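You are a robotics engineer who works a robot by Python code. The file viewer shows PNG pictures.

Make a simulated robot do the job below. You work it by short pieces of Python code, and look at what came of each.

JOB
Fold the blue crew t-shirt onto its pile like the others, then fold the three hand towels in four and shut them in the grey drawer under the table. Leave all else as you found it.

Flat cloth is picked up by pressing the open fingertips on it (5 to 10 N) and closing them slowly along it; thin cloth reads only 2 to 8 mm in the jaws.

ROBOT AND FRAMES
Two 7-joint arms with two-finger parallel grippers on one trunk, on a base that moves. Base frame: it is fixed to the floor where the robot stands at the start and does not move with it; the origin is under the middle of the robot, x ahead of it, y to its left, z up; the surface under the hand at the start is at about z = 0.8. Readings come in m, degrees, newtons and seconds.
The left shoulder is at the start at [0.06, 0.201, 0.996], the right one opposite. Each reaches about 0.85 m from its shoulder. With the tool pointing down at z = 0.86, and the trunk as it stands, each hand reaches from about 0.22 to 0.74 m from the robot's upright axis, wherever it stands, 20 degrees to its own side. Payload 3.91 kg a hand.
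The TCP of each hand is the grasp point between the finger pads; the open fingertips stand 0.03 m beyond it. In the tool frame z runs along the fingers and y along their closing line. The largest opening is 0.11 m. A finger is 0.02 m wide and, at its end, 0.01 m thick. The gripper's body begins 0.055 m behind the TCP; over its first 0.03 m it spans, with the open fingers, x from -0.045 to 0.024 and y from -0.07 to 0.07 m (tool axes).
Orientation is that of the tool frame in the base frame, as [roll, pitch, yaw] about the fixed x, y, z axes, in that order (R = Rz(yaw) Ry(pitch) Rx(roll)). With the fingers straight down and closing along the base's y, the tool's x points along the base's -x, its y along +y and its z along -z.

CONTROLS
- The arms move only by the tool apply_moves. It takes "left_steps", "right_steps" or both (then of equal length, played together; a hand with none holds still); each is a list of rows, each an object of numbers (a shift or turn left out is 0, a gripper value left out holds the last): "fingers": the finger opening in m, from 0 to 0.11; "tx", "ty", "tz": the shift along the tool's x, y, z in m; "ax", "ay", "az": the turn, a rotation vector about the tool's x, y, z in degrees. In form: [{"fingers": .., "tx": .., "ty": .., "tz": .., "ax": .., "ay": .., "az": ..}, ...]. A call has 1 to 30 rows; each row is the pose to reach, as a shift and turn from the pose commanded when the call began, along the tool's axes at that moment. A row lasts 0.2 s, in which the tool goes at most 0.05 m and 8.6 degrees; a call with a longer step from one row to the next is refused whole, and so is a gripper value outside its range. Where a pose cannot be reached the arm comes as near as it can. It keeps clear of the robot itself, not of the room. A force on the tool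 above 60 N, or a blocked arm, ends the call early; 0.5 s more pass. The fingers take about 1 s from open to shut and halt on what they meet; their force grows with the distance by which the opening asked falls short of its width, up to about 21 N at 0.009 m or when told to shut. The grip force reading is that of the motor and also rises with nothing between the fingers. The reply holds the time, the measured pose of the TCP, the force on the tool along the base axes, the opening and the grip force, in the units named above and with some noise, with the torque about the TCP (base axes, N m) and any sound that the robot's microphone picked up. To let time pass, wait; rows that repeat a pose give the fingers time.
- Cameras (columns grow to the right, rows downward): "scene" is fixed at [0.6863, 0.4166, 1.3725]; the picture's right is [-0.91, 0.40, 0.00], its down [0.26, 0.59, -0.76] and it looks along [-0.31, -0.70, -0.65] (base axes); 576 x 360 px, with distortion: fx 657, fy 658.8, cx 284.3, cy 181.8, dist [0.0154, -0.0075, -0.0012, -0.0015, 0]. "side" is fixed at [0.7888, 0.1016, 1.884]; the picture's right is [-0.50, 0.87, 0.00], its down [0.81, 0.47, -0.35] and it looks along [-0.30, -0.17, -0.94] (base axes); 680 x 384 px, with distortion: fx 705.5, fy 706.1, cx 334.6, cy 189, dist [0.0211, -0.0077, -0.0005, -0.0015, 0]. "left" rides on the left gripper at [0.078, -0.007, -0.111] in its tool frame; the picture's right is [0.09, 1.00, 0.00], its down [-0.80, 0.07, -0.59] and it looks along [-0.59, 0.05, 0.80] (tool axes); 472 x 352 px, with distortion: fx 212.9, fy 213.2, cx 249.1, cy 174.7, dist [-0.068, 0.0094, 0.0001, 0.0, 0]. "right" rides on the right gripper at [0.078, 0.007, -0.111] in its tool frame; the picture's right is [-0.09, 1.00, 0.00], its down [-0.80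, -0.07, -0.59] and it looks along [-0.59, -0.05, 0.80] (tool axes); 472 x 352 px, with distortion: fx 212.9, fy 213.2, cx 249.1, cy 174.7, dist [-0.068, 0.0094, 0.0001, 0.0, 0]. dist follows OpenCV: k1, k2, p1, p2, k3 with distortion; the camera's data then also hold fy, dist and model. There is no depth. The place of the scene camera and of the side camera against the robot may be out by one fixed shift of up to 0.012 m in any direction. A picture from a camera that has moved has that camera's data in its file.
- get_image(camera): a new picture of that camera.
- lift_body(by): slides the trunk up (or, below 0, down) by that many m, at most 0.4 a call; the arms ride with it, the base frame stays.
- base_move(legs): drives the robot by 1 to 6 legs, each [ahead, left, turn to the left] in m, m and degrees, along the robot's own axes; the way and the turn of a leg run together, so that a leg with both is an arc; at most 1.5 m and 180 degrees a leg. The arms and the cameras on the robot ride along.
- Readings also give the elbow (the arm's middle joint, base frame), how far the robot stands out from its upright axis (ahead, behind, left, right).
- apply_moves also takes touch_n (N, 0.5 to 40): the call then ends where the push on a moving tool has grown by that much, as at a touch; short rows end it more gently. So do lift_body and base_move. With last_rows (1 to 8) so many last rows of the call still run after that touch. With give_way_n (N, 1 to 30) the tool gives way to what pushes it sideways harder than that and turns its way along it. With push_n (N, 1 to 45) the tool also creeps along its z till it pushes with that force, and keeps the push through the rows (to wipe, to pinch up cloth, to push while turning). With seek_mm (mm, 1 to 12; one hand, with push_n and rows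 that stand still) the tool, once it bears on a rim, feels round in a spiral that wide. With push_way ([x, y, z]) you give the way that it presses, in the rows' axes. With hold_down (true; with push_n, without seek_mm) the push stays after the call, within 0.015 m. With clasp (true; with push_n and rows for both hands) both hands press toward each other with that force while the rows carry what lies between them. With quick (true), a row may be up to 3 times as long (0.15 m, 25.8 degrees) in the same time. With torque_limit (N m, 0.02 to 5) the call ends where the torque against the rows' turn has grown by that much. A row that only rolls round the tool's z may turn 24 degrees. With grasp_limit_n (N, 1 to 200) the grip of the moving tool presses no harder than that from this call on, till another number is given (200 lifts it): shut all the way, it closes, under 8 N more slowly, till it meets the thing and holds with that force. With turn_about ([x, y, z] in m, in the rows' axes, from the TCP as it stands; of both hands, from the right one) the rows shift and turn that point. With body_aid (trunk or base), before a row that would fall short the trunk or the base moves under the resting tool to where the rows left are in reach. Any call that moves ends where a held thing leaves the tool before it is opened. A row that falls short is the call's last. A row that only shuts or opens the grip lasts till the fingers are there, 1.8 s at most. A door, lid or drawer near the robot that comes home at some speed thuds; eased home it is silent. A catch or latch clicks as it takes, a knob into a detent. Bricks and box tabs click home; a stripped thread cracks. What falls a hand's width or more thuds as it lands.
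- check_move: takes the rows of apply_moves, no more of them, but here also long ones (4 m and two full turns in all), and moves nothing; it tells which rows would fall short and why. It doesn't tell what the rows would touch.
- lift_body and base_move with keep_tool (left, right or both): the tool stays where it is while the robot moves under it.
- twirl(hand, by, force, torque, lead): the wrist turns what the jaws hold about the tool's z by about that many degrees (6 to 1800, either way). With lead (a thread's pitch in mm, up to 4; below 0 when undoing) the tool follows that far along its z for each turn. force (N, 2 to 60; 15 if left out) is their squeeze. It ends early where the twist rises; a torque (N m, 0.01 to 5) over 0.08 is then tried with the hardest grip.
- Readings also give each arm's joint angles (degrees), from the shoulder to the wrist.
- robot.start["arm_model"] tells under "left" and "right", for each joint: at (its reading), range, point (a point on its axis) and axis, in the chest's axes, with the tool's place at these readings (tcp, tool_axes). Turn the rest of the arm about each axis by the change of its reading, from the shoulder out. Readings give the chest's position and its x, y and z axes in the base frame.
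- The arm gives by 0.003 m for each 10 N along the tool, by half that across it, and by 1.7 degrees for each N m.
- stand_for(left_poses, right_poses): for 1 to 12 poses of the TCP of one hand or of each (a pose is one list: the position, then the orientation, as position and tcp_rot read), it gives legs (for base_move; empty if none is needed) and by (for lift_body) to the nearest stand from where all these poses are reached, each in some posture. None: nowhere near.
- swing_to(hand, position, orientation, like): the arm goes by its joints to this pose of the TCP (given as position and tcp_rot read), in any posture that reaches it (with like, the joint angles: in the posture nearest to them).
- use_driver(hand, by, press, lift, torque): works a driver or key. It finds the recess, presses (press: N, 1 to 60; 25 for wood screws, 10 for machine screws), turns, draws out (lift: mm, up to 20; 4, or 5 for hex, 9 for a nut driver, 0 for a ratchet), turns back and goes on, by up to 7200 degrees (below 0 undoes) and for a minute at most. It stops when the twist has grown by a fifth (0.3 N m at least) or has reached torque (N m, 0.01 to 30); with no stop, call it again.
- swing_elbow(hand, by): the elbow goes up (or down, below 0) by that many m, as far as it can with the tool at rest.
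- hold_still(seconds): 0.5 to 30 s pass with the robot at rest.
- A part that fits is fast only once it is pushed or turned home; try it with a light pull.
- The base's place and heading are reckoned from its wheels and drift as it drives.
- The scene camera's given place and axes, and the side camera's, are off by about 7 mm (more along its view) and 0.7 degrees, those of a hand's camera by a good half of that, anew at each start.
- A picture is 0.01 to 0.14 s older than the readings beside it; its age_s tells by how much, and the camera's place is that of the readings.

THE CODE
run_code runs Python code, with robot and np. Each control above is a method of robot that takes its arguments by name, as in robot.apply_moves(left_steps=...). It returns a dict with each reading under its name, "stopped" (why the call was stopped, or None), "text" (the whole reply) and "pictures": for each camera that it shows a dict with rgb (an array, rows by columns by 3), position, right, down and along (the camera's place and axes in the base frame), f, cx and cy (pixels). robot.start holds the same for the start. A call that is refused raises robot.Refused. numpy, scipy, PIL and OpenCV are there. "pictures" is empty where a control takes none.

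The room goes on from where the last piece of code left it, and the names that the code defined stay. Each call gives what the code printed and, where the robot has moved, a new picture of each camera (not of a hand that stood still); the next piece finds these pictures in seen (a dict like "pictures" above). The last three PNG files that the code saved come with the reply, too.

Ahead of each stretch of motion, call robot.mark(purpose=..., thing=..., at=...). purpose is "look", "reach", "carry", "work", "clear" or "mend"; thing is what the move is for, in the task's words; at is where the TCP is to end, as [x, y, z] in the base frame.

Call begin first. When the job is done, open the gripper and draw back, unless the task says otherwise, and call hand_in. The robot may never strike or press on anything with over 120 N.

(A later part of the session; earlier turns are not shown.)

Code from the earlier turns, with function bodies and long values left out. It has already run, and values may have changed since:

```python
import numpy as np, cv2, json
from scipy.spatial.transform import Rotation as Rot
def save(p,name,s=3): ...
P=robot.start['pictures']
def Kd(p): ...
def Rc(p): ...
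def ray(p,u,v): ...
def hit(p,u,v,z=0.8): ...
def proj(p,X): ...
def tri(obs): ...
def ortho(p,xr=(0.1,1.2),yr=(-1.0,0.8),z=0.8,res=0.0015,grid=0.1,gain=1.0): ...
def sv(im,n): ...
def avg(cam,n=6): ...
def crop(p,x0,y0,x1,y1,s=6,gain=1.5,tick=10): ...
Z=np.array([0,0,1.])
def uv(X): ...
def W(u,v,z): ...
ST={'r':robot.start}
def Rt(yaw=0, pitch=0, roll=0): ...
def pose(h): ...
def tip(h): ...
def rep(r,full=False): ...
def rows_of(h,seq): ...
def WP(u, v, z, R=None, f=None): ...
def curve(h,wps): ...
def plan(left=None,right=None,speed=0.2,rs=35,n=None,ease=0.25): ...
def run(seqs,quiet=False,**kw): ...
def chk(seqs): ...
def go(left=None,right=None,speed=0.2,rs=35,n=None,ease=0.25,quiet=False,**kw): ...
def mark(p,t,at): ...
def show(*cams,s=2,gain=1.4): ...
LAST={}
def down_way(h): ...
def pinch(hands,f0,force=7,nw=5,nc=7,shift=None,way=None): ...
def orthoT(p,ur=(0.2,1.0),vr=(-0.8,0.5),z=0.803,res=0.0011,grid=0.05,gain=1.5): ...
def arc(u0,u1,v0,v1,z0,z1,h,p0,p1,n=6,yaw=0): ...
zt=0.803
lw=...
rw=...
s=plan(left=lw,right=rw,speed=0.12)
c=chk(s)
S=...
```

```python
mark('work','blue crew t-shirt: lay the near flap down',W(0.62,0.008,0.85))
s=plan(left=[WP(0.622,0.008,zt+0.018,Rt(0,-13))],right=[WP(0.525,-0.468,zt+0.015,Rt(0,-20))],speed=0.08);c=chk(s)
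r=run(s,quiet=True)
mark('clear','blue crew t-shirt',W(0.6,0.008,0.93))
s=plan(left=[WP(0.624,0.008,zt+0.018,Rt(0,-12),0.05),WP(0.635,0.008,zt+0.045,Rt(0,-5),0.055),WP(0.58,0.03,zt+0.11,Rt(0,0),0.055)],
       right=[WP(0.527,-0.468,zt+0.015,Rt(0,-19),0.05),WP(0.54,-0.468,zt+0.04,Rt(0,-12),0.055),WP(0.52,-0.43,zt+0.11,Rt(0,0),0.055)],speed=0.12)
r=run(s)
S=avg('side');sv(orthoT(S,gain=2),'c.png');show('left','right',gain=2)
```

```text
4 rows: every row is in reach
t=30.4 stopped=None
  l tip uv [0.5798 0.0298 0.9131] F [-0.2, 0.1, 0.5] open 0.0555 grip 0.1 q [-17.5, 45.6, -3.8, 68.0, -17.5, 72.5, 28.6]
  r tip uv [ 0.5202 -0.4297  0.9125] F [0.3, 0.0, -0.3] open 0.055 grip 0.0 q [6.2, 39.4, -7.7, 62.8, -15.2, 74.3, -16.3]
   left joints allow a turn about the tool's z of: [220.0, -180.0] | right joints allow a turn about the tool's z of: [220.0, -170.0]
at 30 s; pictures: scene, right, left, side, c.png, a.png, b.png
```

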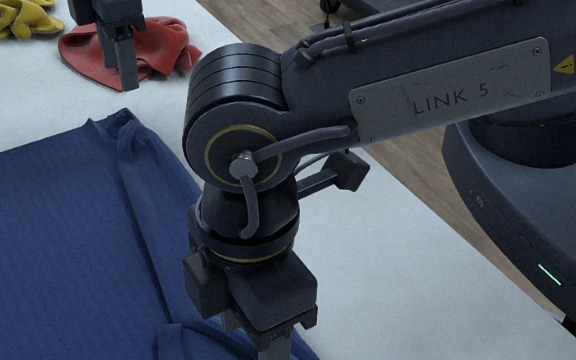

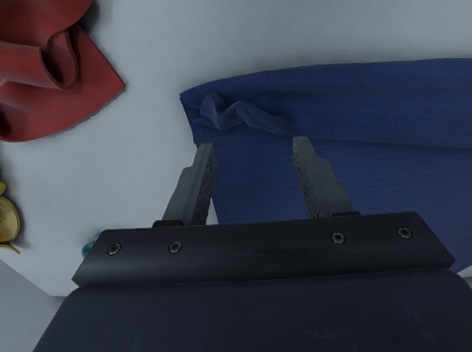

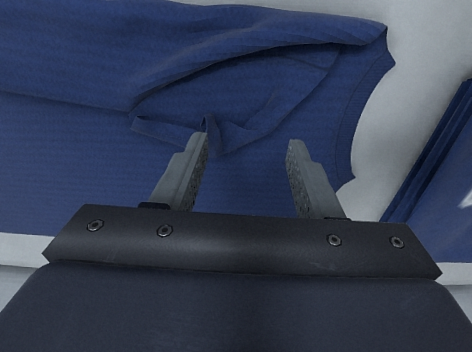

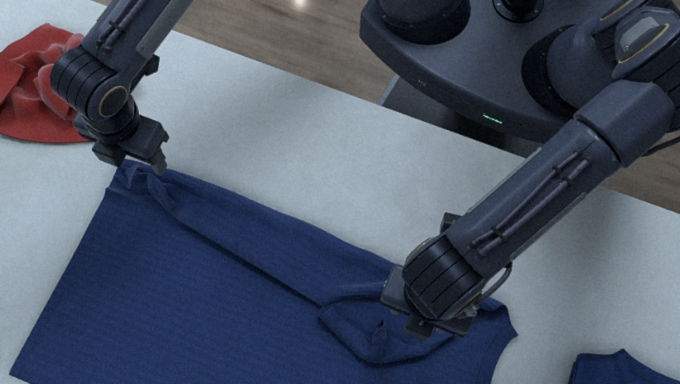

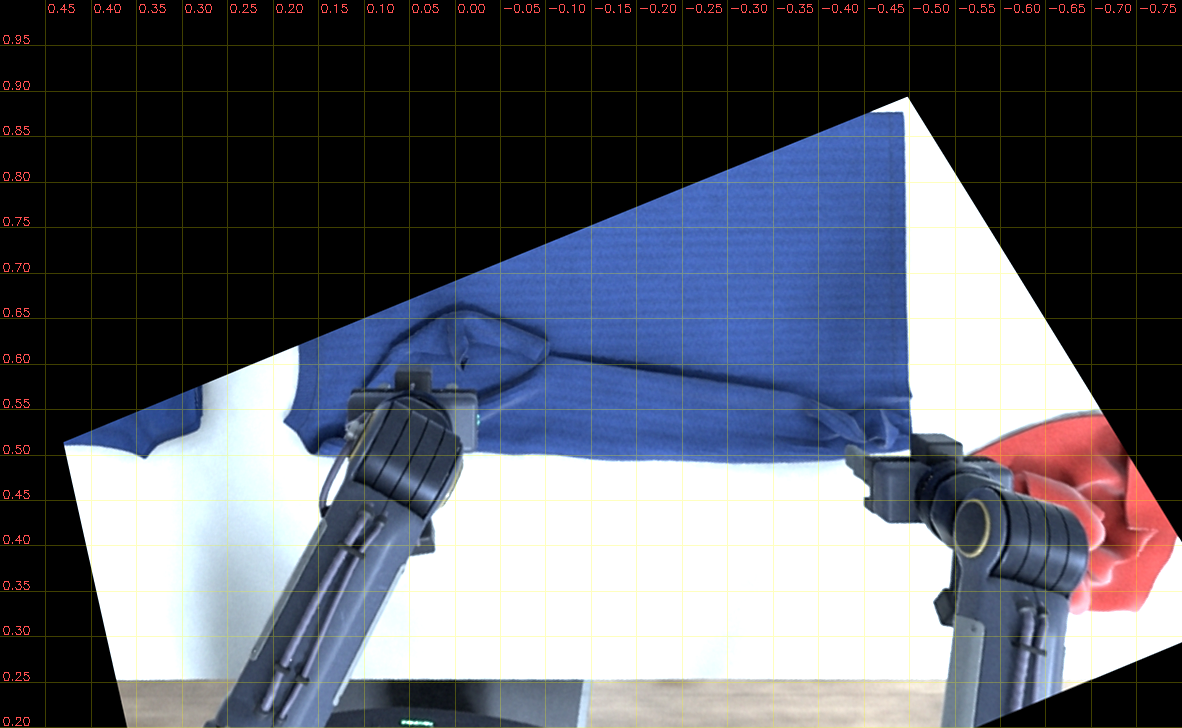

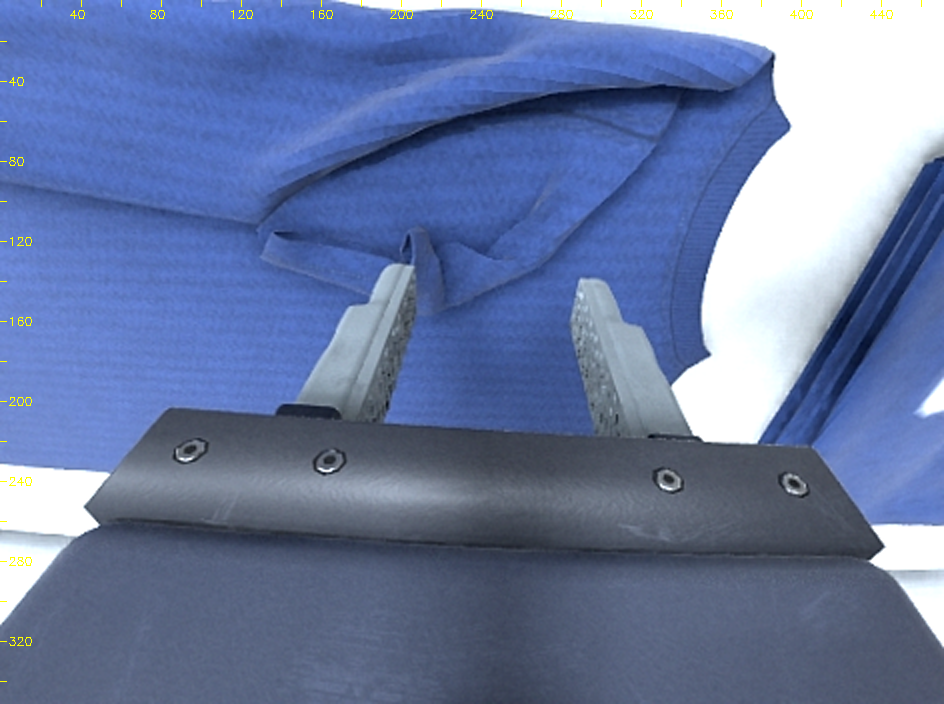

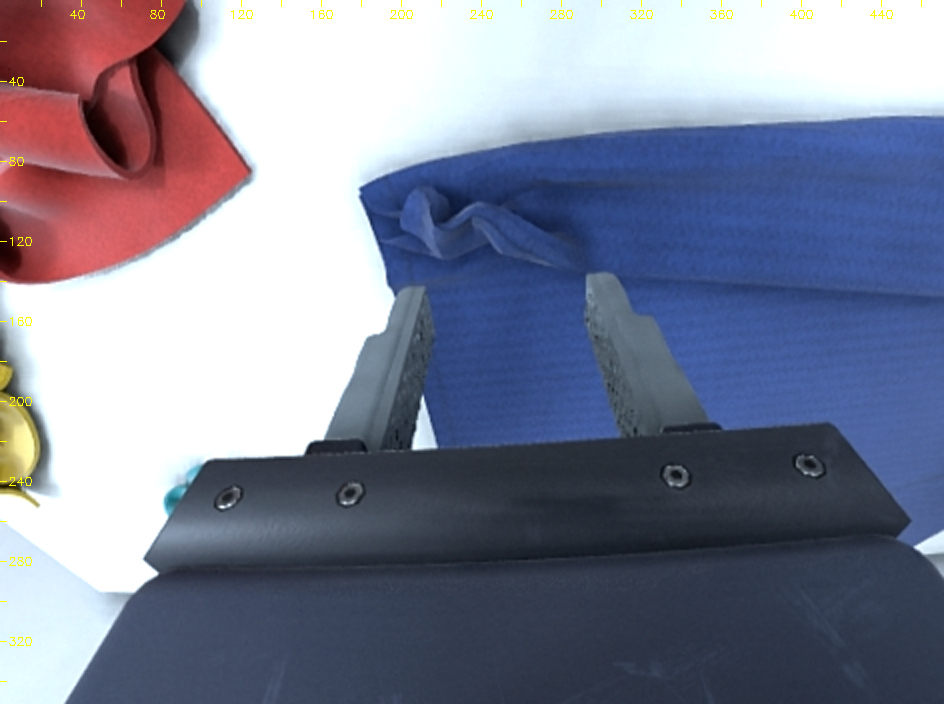

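```python
L2=LAST['left'];R2=LAST['right']
sv(crop(L2,330,40,472,300,5,2.2,10),'a.png')
a=orthoT(L2,(0.4,0.95),(0.15,0.65),z=0.84,res=0.0008,gain=2);b=orthoT(P['left'],(0.4,0.95),(0.15,0.65),z=0.84,res=0.0008,gain=2)
sv(np.hstack([a,b]),'b.png')
sv(orthoT(L2,(0.4,1.1),(-0.4,0.45),z=0.806,res=0.0008,gain=2.2),'c.png')
```

```text
at 30 s; pictures: a.png, b.png, c.png
```

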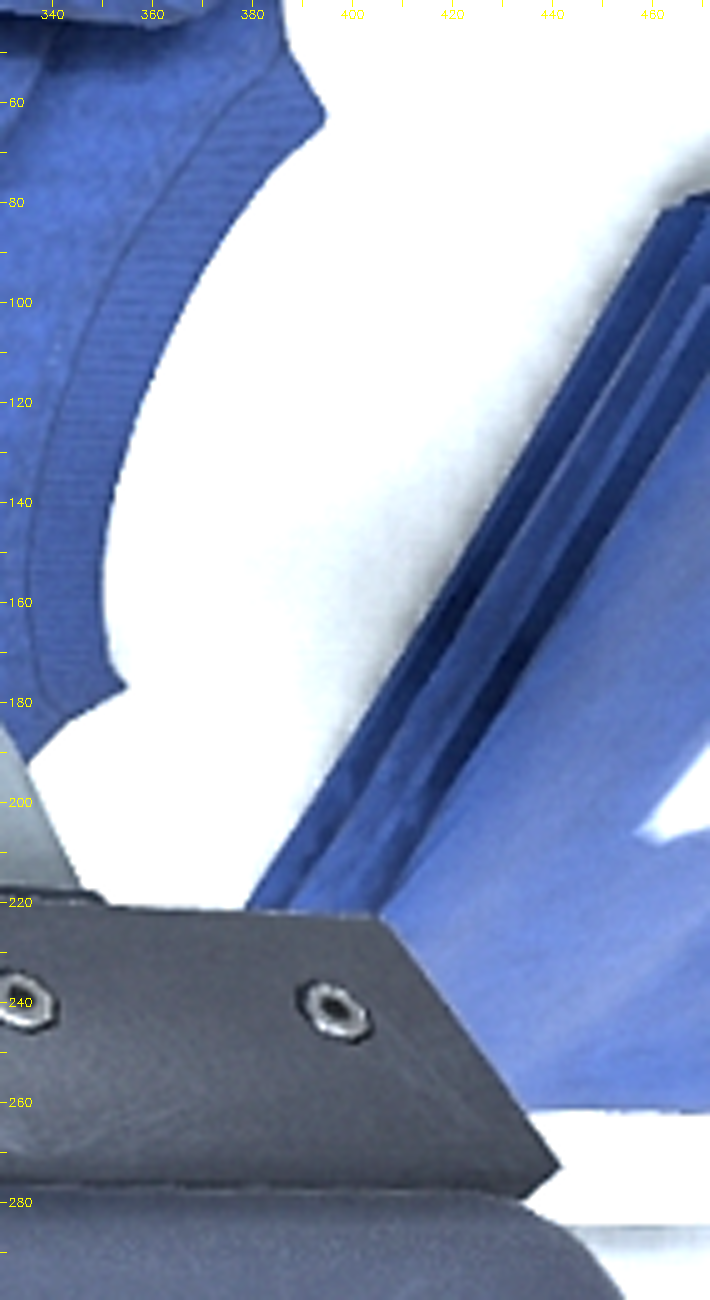

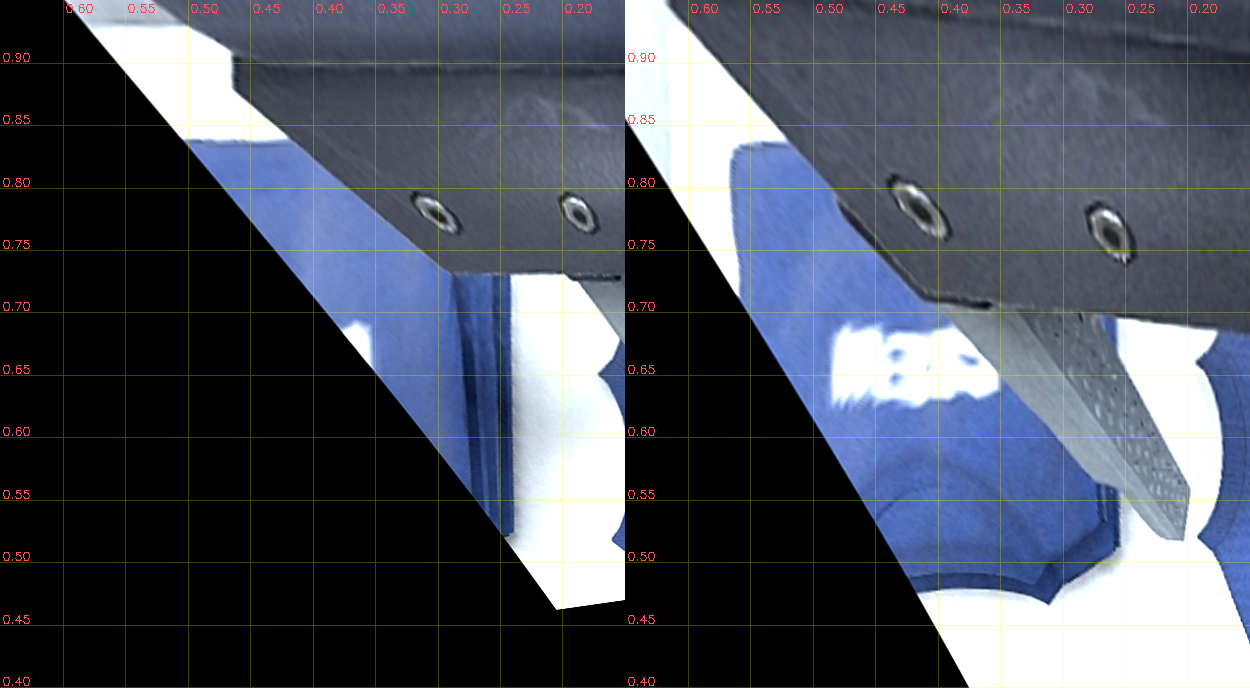

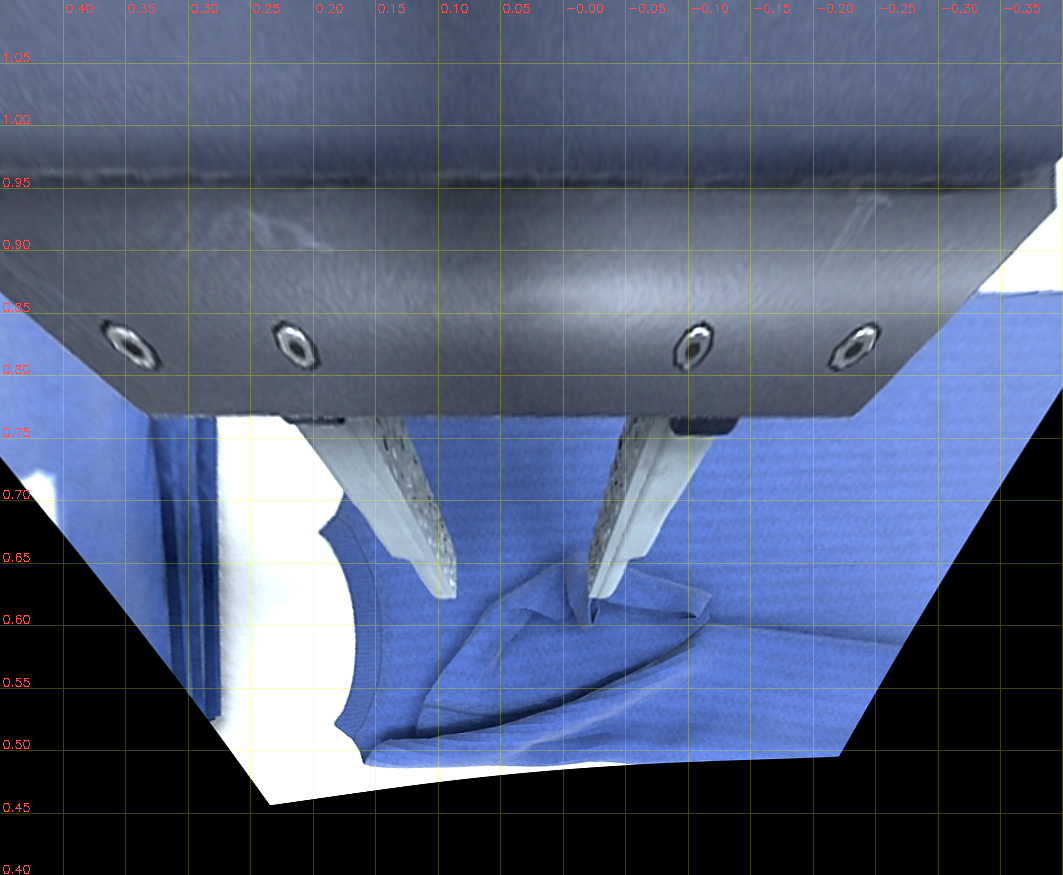

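```python
mark('reach','blue crew t-shirt: folded edge',W(0.505,0.04,0.845))
r=go(left=[WP(0.52,0.04,zt+0.06,Rt(0,0),0.09),WP(0.505,0.04,zt+0.02,Rt(0,0),0.10)],right=[WP(0.512,-0.36,zt+0.06,Rt(0,0),0.09),WP(0.51,-0.345,zt+0.016,Rt(0,0),0.10)],quiet=True)
mark('work','blue crew t-shirt: slide it nearer',W(0.32,0.04,0.835))
def slide(d,n,force=6,nw=5,nend=1):
    steps={}
    for h,dd in d.items():
        t=pose(h)[1].T@dd
        x=(np.arange(n)+0.5)/n;w=np.minimum(1,0.3+0.7*np.minimum(x,1-x)/0.2);s=np.r_[np.zeros(nw),np.cumsum(w)/w.sum(),np.ones(nend)]
        steps[h+'_steps']=[dict(tx=float(t[0]*k),ty=float(t[1]*k),tz=float(t[2]*k)) for k in s]
    way=[float(x) for x in np.mean([down_way(h) for h in d],0)]
    return rep(robot.apply_moves(**steps,push_n=force,push_way=way))
r=slide({'left':W(-0.08,0,0),'right':W(-0.088,0,0)},7,nw=6)
S=avg('side');sv(orthoT(S,gain=2),'c.png');show('left','right',gain=2)
```

```text
t=35.2 stopped=None
  l tip uv [0.4257 0.0405 0.8046] F [1.2, -0.1, 4.2] open 0.0995 grip 0.0 q [-24.2, 37.4, -8.2, 110.6, -22.5, 40.2, 43.2]
  r tip uv [ 0.4249 -0.3452  0.8046] F [2.3, 0.1, 6.7] open 0.1 grip 0.4 q [0.8, 33.0, -10.8, 100.9, -20.0, 44.3, -3.3]
   left joints allow a turn about the tool's z of: [250.0, -200.0] | right joints allow a turn about the tool's z of: [240.0, -190.0]
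at 35 s; pictures: scene, right, left, side, c.png, a.png, b.png
```

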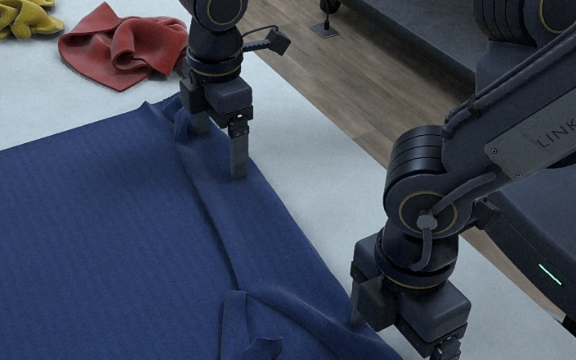

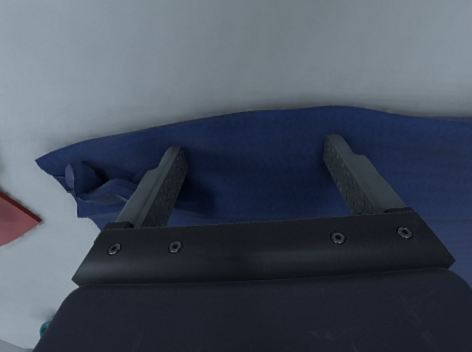

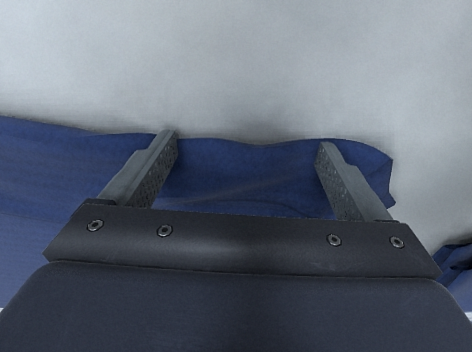

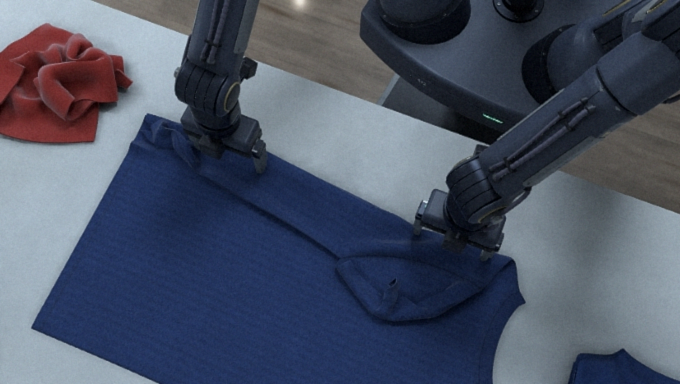

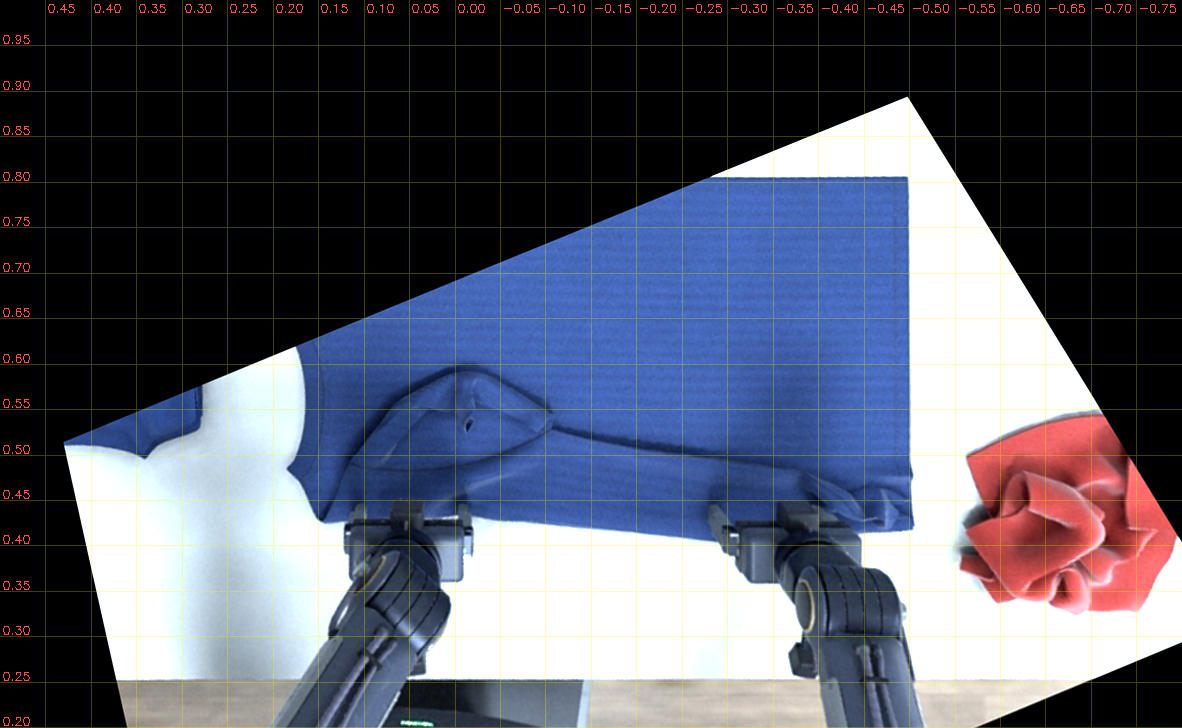

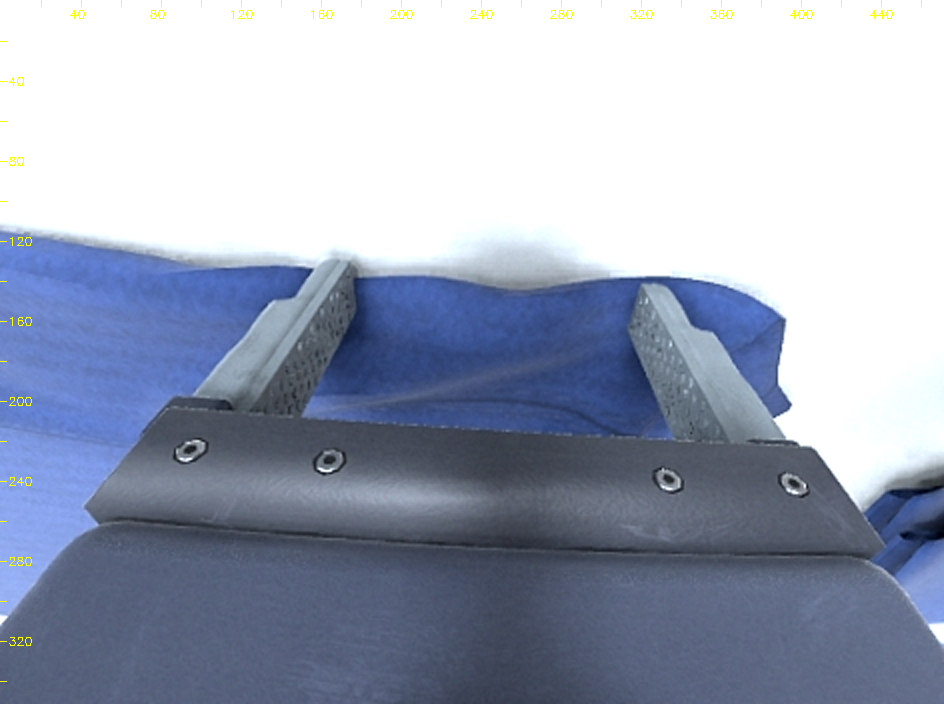

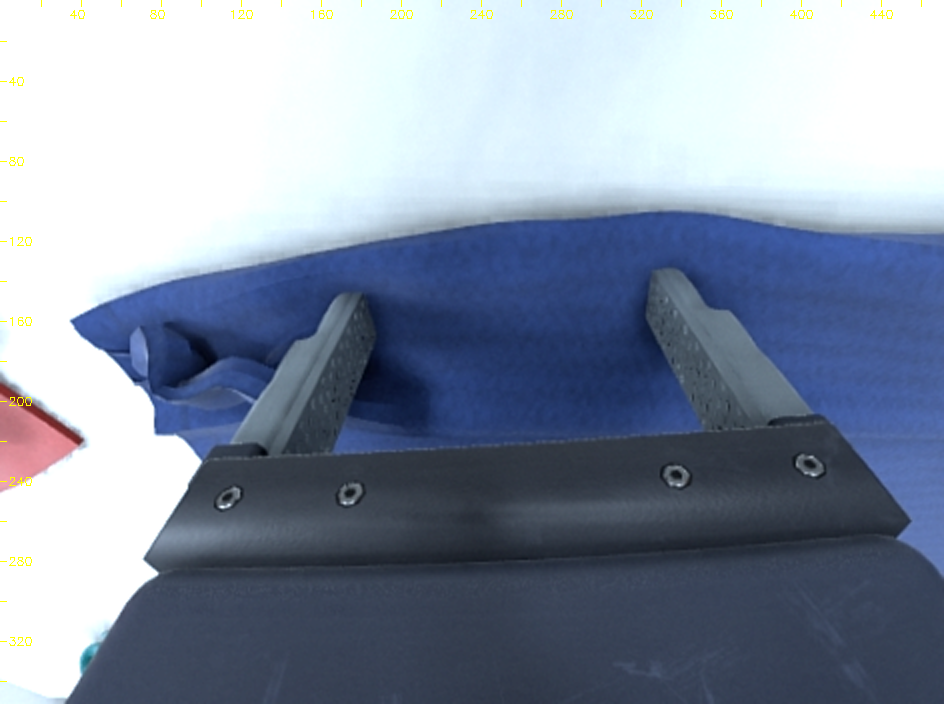

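```python
mark('work','blue crew t-shirt: slide it nearer',W(0.305,0.04,0.835))
r=slide({'left':W(-0.125,0,0),'right':W(-0.115,0,0)},9,nw=1)
S=avg('side');sv(orthoT(S,gain=2),'c.png')
```

```text
t=37.9 stopped=None
  l tip uv [0.3006 0.0397 0.8043] F [0.9, 0.2, 6.6] open 0.0995 grip 0.1 q [-39.0, 29.7, -10.9, 132.3, -25.0, 30.4, 59.4]
  r tip uv [ 0.3087 -0.3458  0.8048] F [1.7, 0.5, 5.1] open 0.1 grip 0.1 q [1.9, 19.0, -15.3, 123.3, -25.5, 34.9, -3.2]
   left joints allow a turn about the tool's z of: [270.0, -200.0] | right joints allow a turn about the tool's z of: [260.0, -190.0]
at 38 s; pictures: scene, right, left, side, c.png
```

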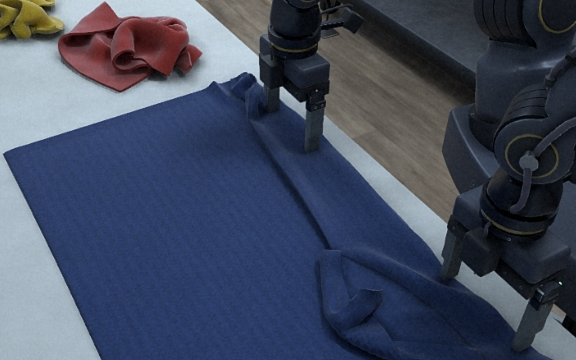

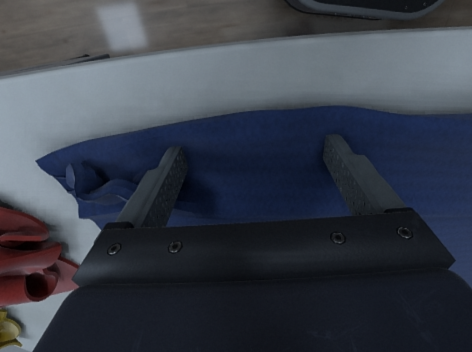

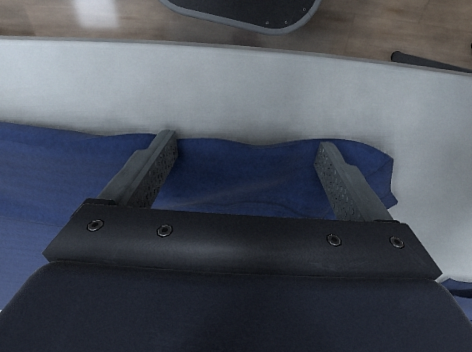

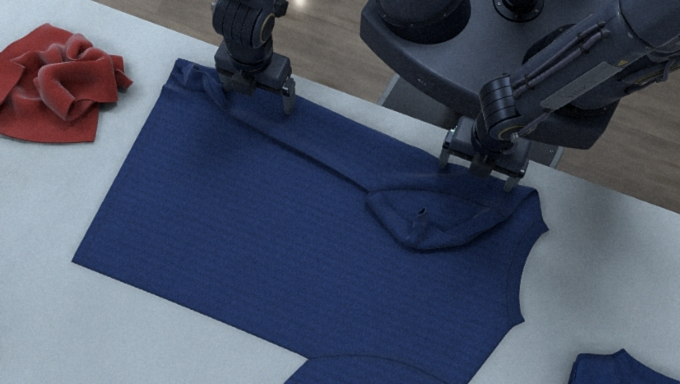

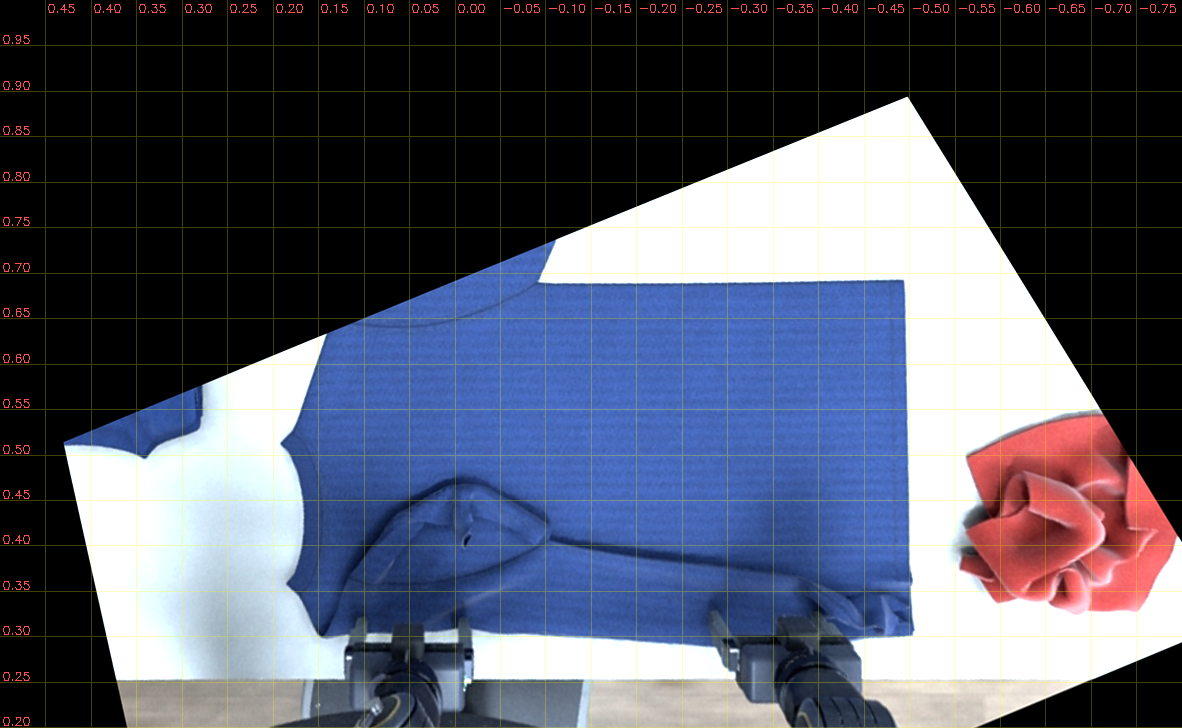

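```python
R3=avg('right');sv(crop(R3,0,0,240,120,5,2.2,10),'c.png')
mark('reach','blue crew t-shirt: far sleeve and hem corner',W(0.755,0.02,0.85))
s=plan(left=[WP(0.315,0.04,zt+0.05,Rt(0,2),0.10),WP(0.55,0.03,zt+0.085,Rt(0,12),0.06),WP(0.74,0.022,zt+0.05,Rt(0,21),0.034),WP(0.768,0.02,zt+0.018,Rt(0,22),0.034)],
       right=[WP(0.32,-0.35,zt+0.05,Rt(0,2),0.10),WP(0.5,-0.41,zt+0.085,Rt(0,12),0.06),WP(0.65,-0.465,zt+0.05,Rt(0,19),0.034),WP(0.672,-0.472,zt+0.018,Rt(0,20),0.034)],speed=0.22)
c=chk(s)
if 'short' not in c['text']:
    r=run(s);show('left','right',gain=1.8)
```

```text
15 rows: every row is in reach
t=41.9 stopped=None
  l tip uv [0.7677 0.0213 0.817 ] F [-0.7, 0.0, 0.5] open 0.034 grip 0.1 q [-11.9, 71.7, -9.0, 37.1, -20.8, 54.5, 24.1]
  r tip uv [ 0.671  -0.4711  0.8177] F [0.0, -0.1, -0.1] open 0.0345 grip 0.1 q [13.9, 62.4, -4.3, 37.0, -7.8, 57.1, -23.5]
   left joints allow a turn about the tool's z of: [200.0, -160.0] | right joints allow a turn about the tool's z of: [210.0, -160.0]
  ! left off by 0.004
at 42 s; pictures: scene, right, left, side, c.png, a.png, b.png
```

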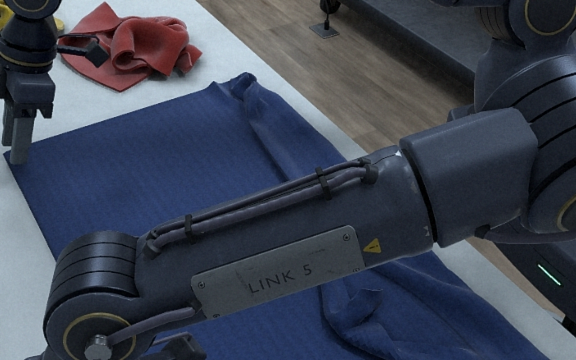

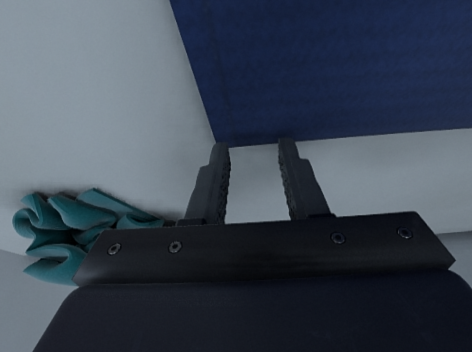

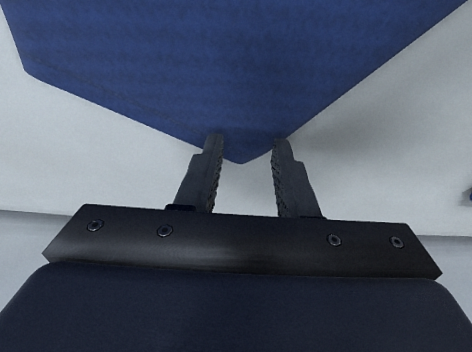

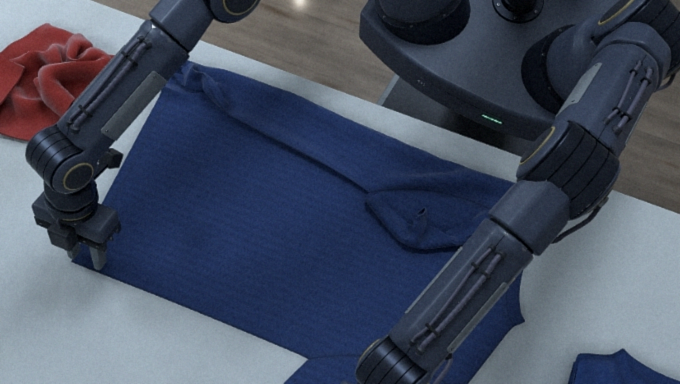

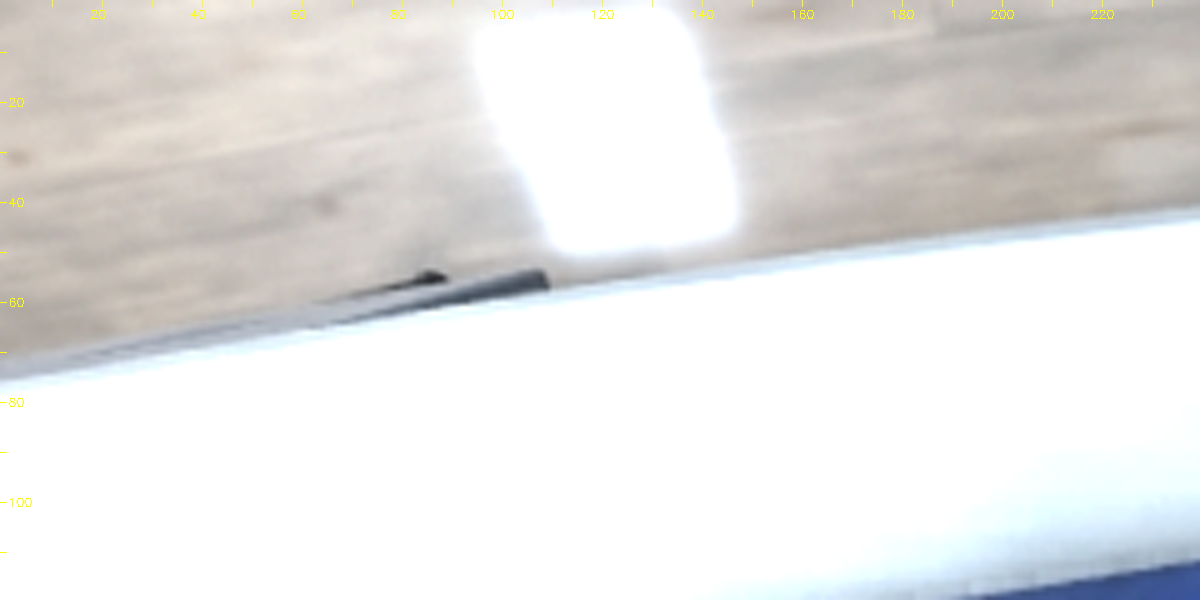

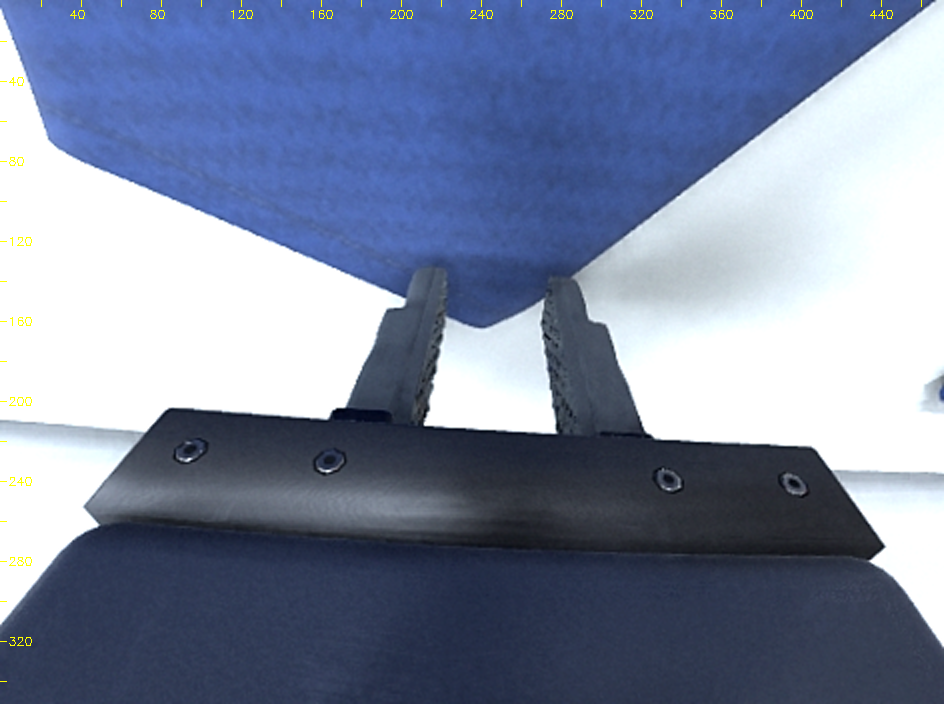

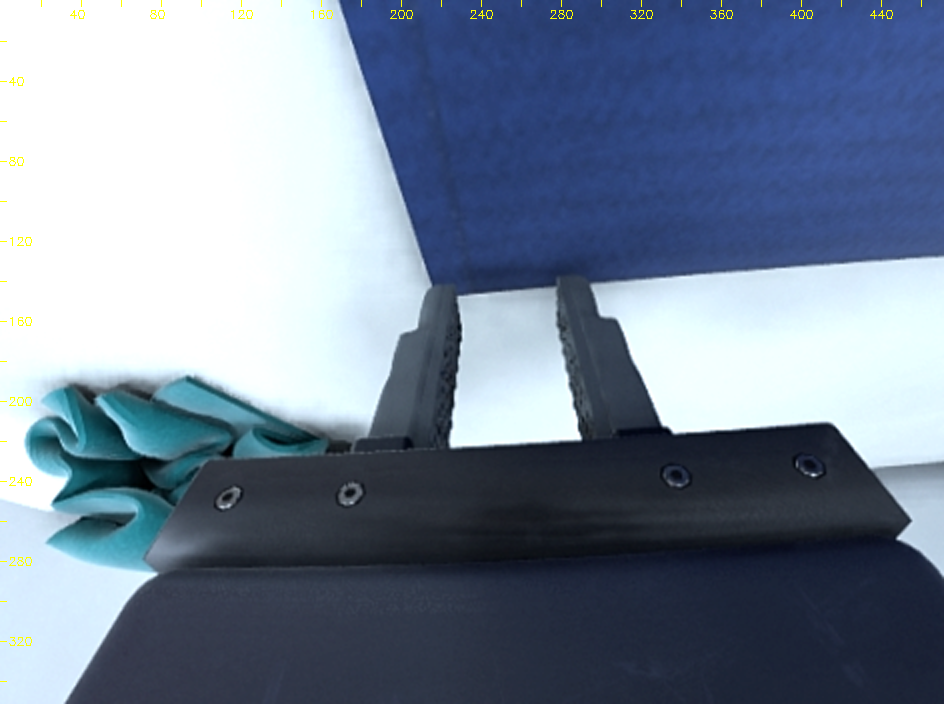

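```python
L=LAST['left'];Rr=LAST['right']
for n,q in dict(cuffT=(240,164),cuffL=(25,70),top=(290,136),top2=(400,52),c=(200,147),wall=(40,212)).items(): print('L',n,uv(hit(L,*q,0.804)))
for n,q in dict(hem=(215,147),side=(400,131),hem2=(170,0),teal=(93,187),teal2=(33,191)).items(): print('R',n,uv(hit(Rr,*q,0.804)))
TEAL0=Rr
def rows_of(h,seq):
    p0,Ra=pose(h);F=np.array(ST['r'][h+'_wrist_force'],float)
    if np.linalg.norm(F)>2.5: p0=p0-0.0003*F[2]*Z-0.00015*F*np.array([1,1,0])
    out=[]
    for p,R,f in seq:
        t=Ra.T@(p-p0);a=Rot.from_matrix(Ra.T@R).as_rotvec(degrees=True)
        d=dict(tx=t[0],ty=t[1],tz=t[2],ax=a[0],ay=a[1],az=a[2])
        if f is not None:d['fingers']=float(np.clip(f,0,0.11))
        out.append({k:float(v) for k,v in d.items()})
    return out
```

```text
L cuffT [0.8092 0.0154 0.804 ]
L cuffL [ 0.7237 -0.1234  0.804 ]
L top [0.7654 0.0524 0.804 ]
L top2 [0.6926 0.0946 0.804 ]
L c [ 0.7882 -0.0201  0.804 ]
L wall [ 0.9967 -0.3192  0.804 ]
R hem [ 0.6831 -0.4997  0.804 ]
R side [ 0.6797 -0.3455  0.804 ]
R hem2 [ 0.5793 -0.4993  0.804 ]
R teal [ 0.7311 -0.6473  0.804 ]
R teal2 [ 0.7307 -0.7254  0.804 ]
at 42 s; pictures: none, as the robot has not moved
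```

```python
mark('reach','blue crew t-shirt: pinch far sleeve and hem corner',W(0.755,0.016,0.832))
r=pinch(['left','right'],0.034,nw=5,nc=5,shift={'left':W(0.0,-0.004,-0.006),'right':W(0.0,0.001,-0.006)})
show('left','right',gain=1.8)
```

```text
t=50.5 stopped=None
  l tip uv [0.7685 0.0172 0.806 ] F [0.4, -0.2, 6.2] open 0.0035 grip 7.6 q [-11.7, 73.1, -9.0, 36.5, -20.7, 53.4, 24.4]
  r tip uv [ 0.6708 -0.4708  0.8053] F [-1.2, 0.4, 7.4] open 0.0027 grip 15.9 q [14.2, 63.2, -4.3, 38.0, -7.8, 54.9, -23.4]
   left joints allow a turn about the tool's z of: [200.0, -160.0] | right joints allow a turn about the tool's z of: [210.0, -160.0]
at 51 s; pictures: scene, right, left, side, a.png, b.png
```

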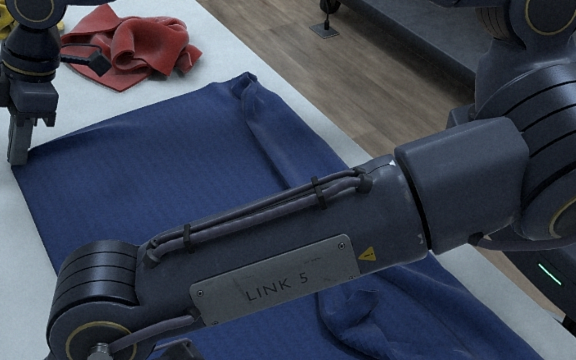

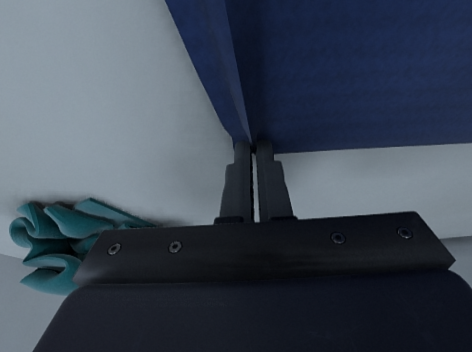

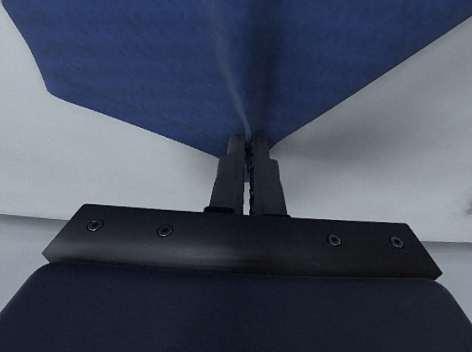

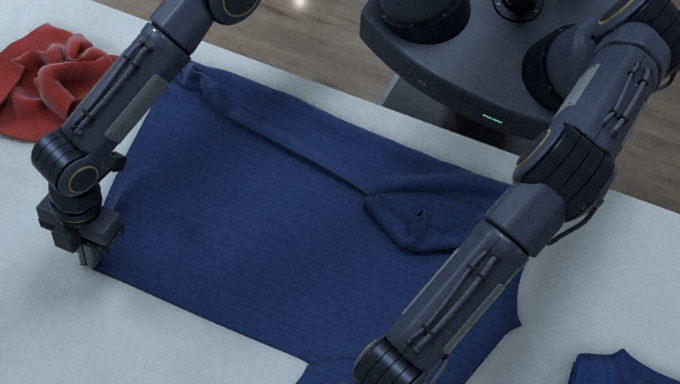

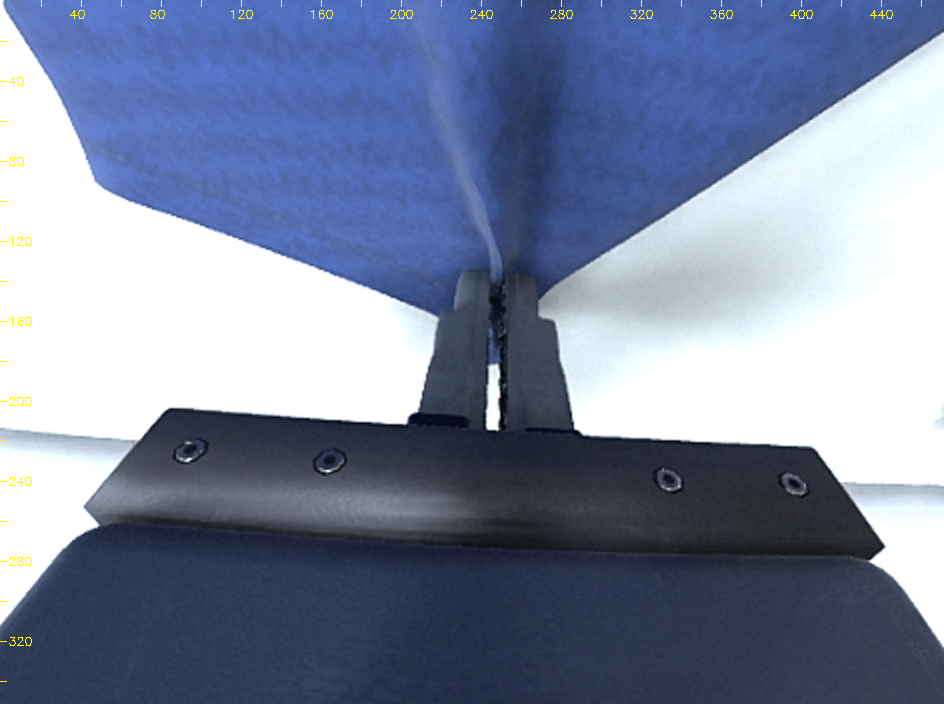

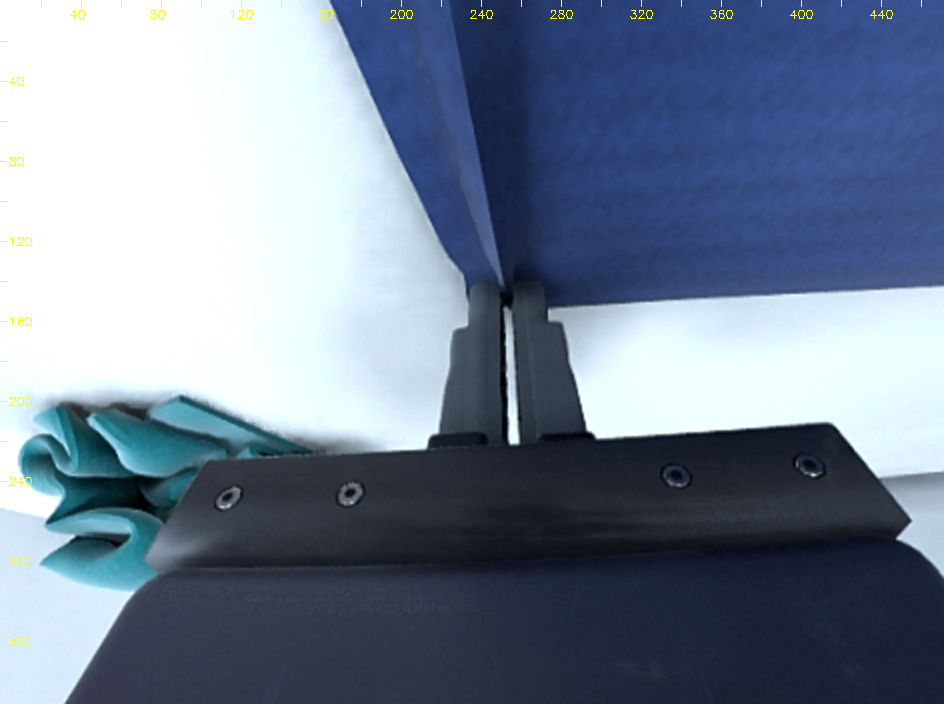

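```python
mark('work','blue crew t-shirt: fold far side in',W(0.455,0.02,0.855))
lw=[WP(0.70,0.018,zt+0.07,Rt(0,24),0),WP(0.65,0.019,zt+0.118,Rt(0,27)),WP(0.61,0.02,zt+0.14,Rt(0,30)),WP(0.56,0.02,zt+0.105,Rt(0,36)),WP(0.48,0.02,zt+0.03,Rt(0,43))]
rw=[WP(0.66,-0.471,zt+0.018,Rt(0,21),0),WP(0.64,-0.471,zt+0.04,Rt(0,26)),WP(0.615,-0.472,zt+0.055,Rt(0,31)),WP(0.59,-0.472,zt+0.043,Rt(0,37)),WP(0.572,-0.472,zt+0.025,Rt(0,43))]
s=plan(left=lw,right=rw,speed=0.12);c=chk(s)
if 'short' not in c['text']:
    r=run(s)
    S=avg('side');sv(orthoT(S,gain=2),'c.png');show('left','right',gain=2)
```

```text
19 rows: every row is in reach
t=54.7 stopped=None
  l tip uv [0.4795 0.0202 0.8324] F [-0.2, -0.3, 0.6] open 0.0035 grip 7.8 q [-78.7, 65.7, -63.8, 127.6, -38.6, -13.2, 86.8]
  r tip uv [ 0.5713 -0.4718  0.8263] F [-0.4, 0.2, -0.3] open 0.0025 grip 15.8 q [36.3, 38.8, 15.7, 90.0, -0.9, 9.2, -42.6]
   left joints allow a turn about the tool's z of: [100.0, -210.0] | right joints allow a turn about the tool's z of: [270.0, -190.0]
at 57 s; pictures: scene, right, left, side, c.png, a.png, b.png
```

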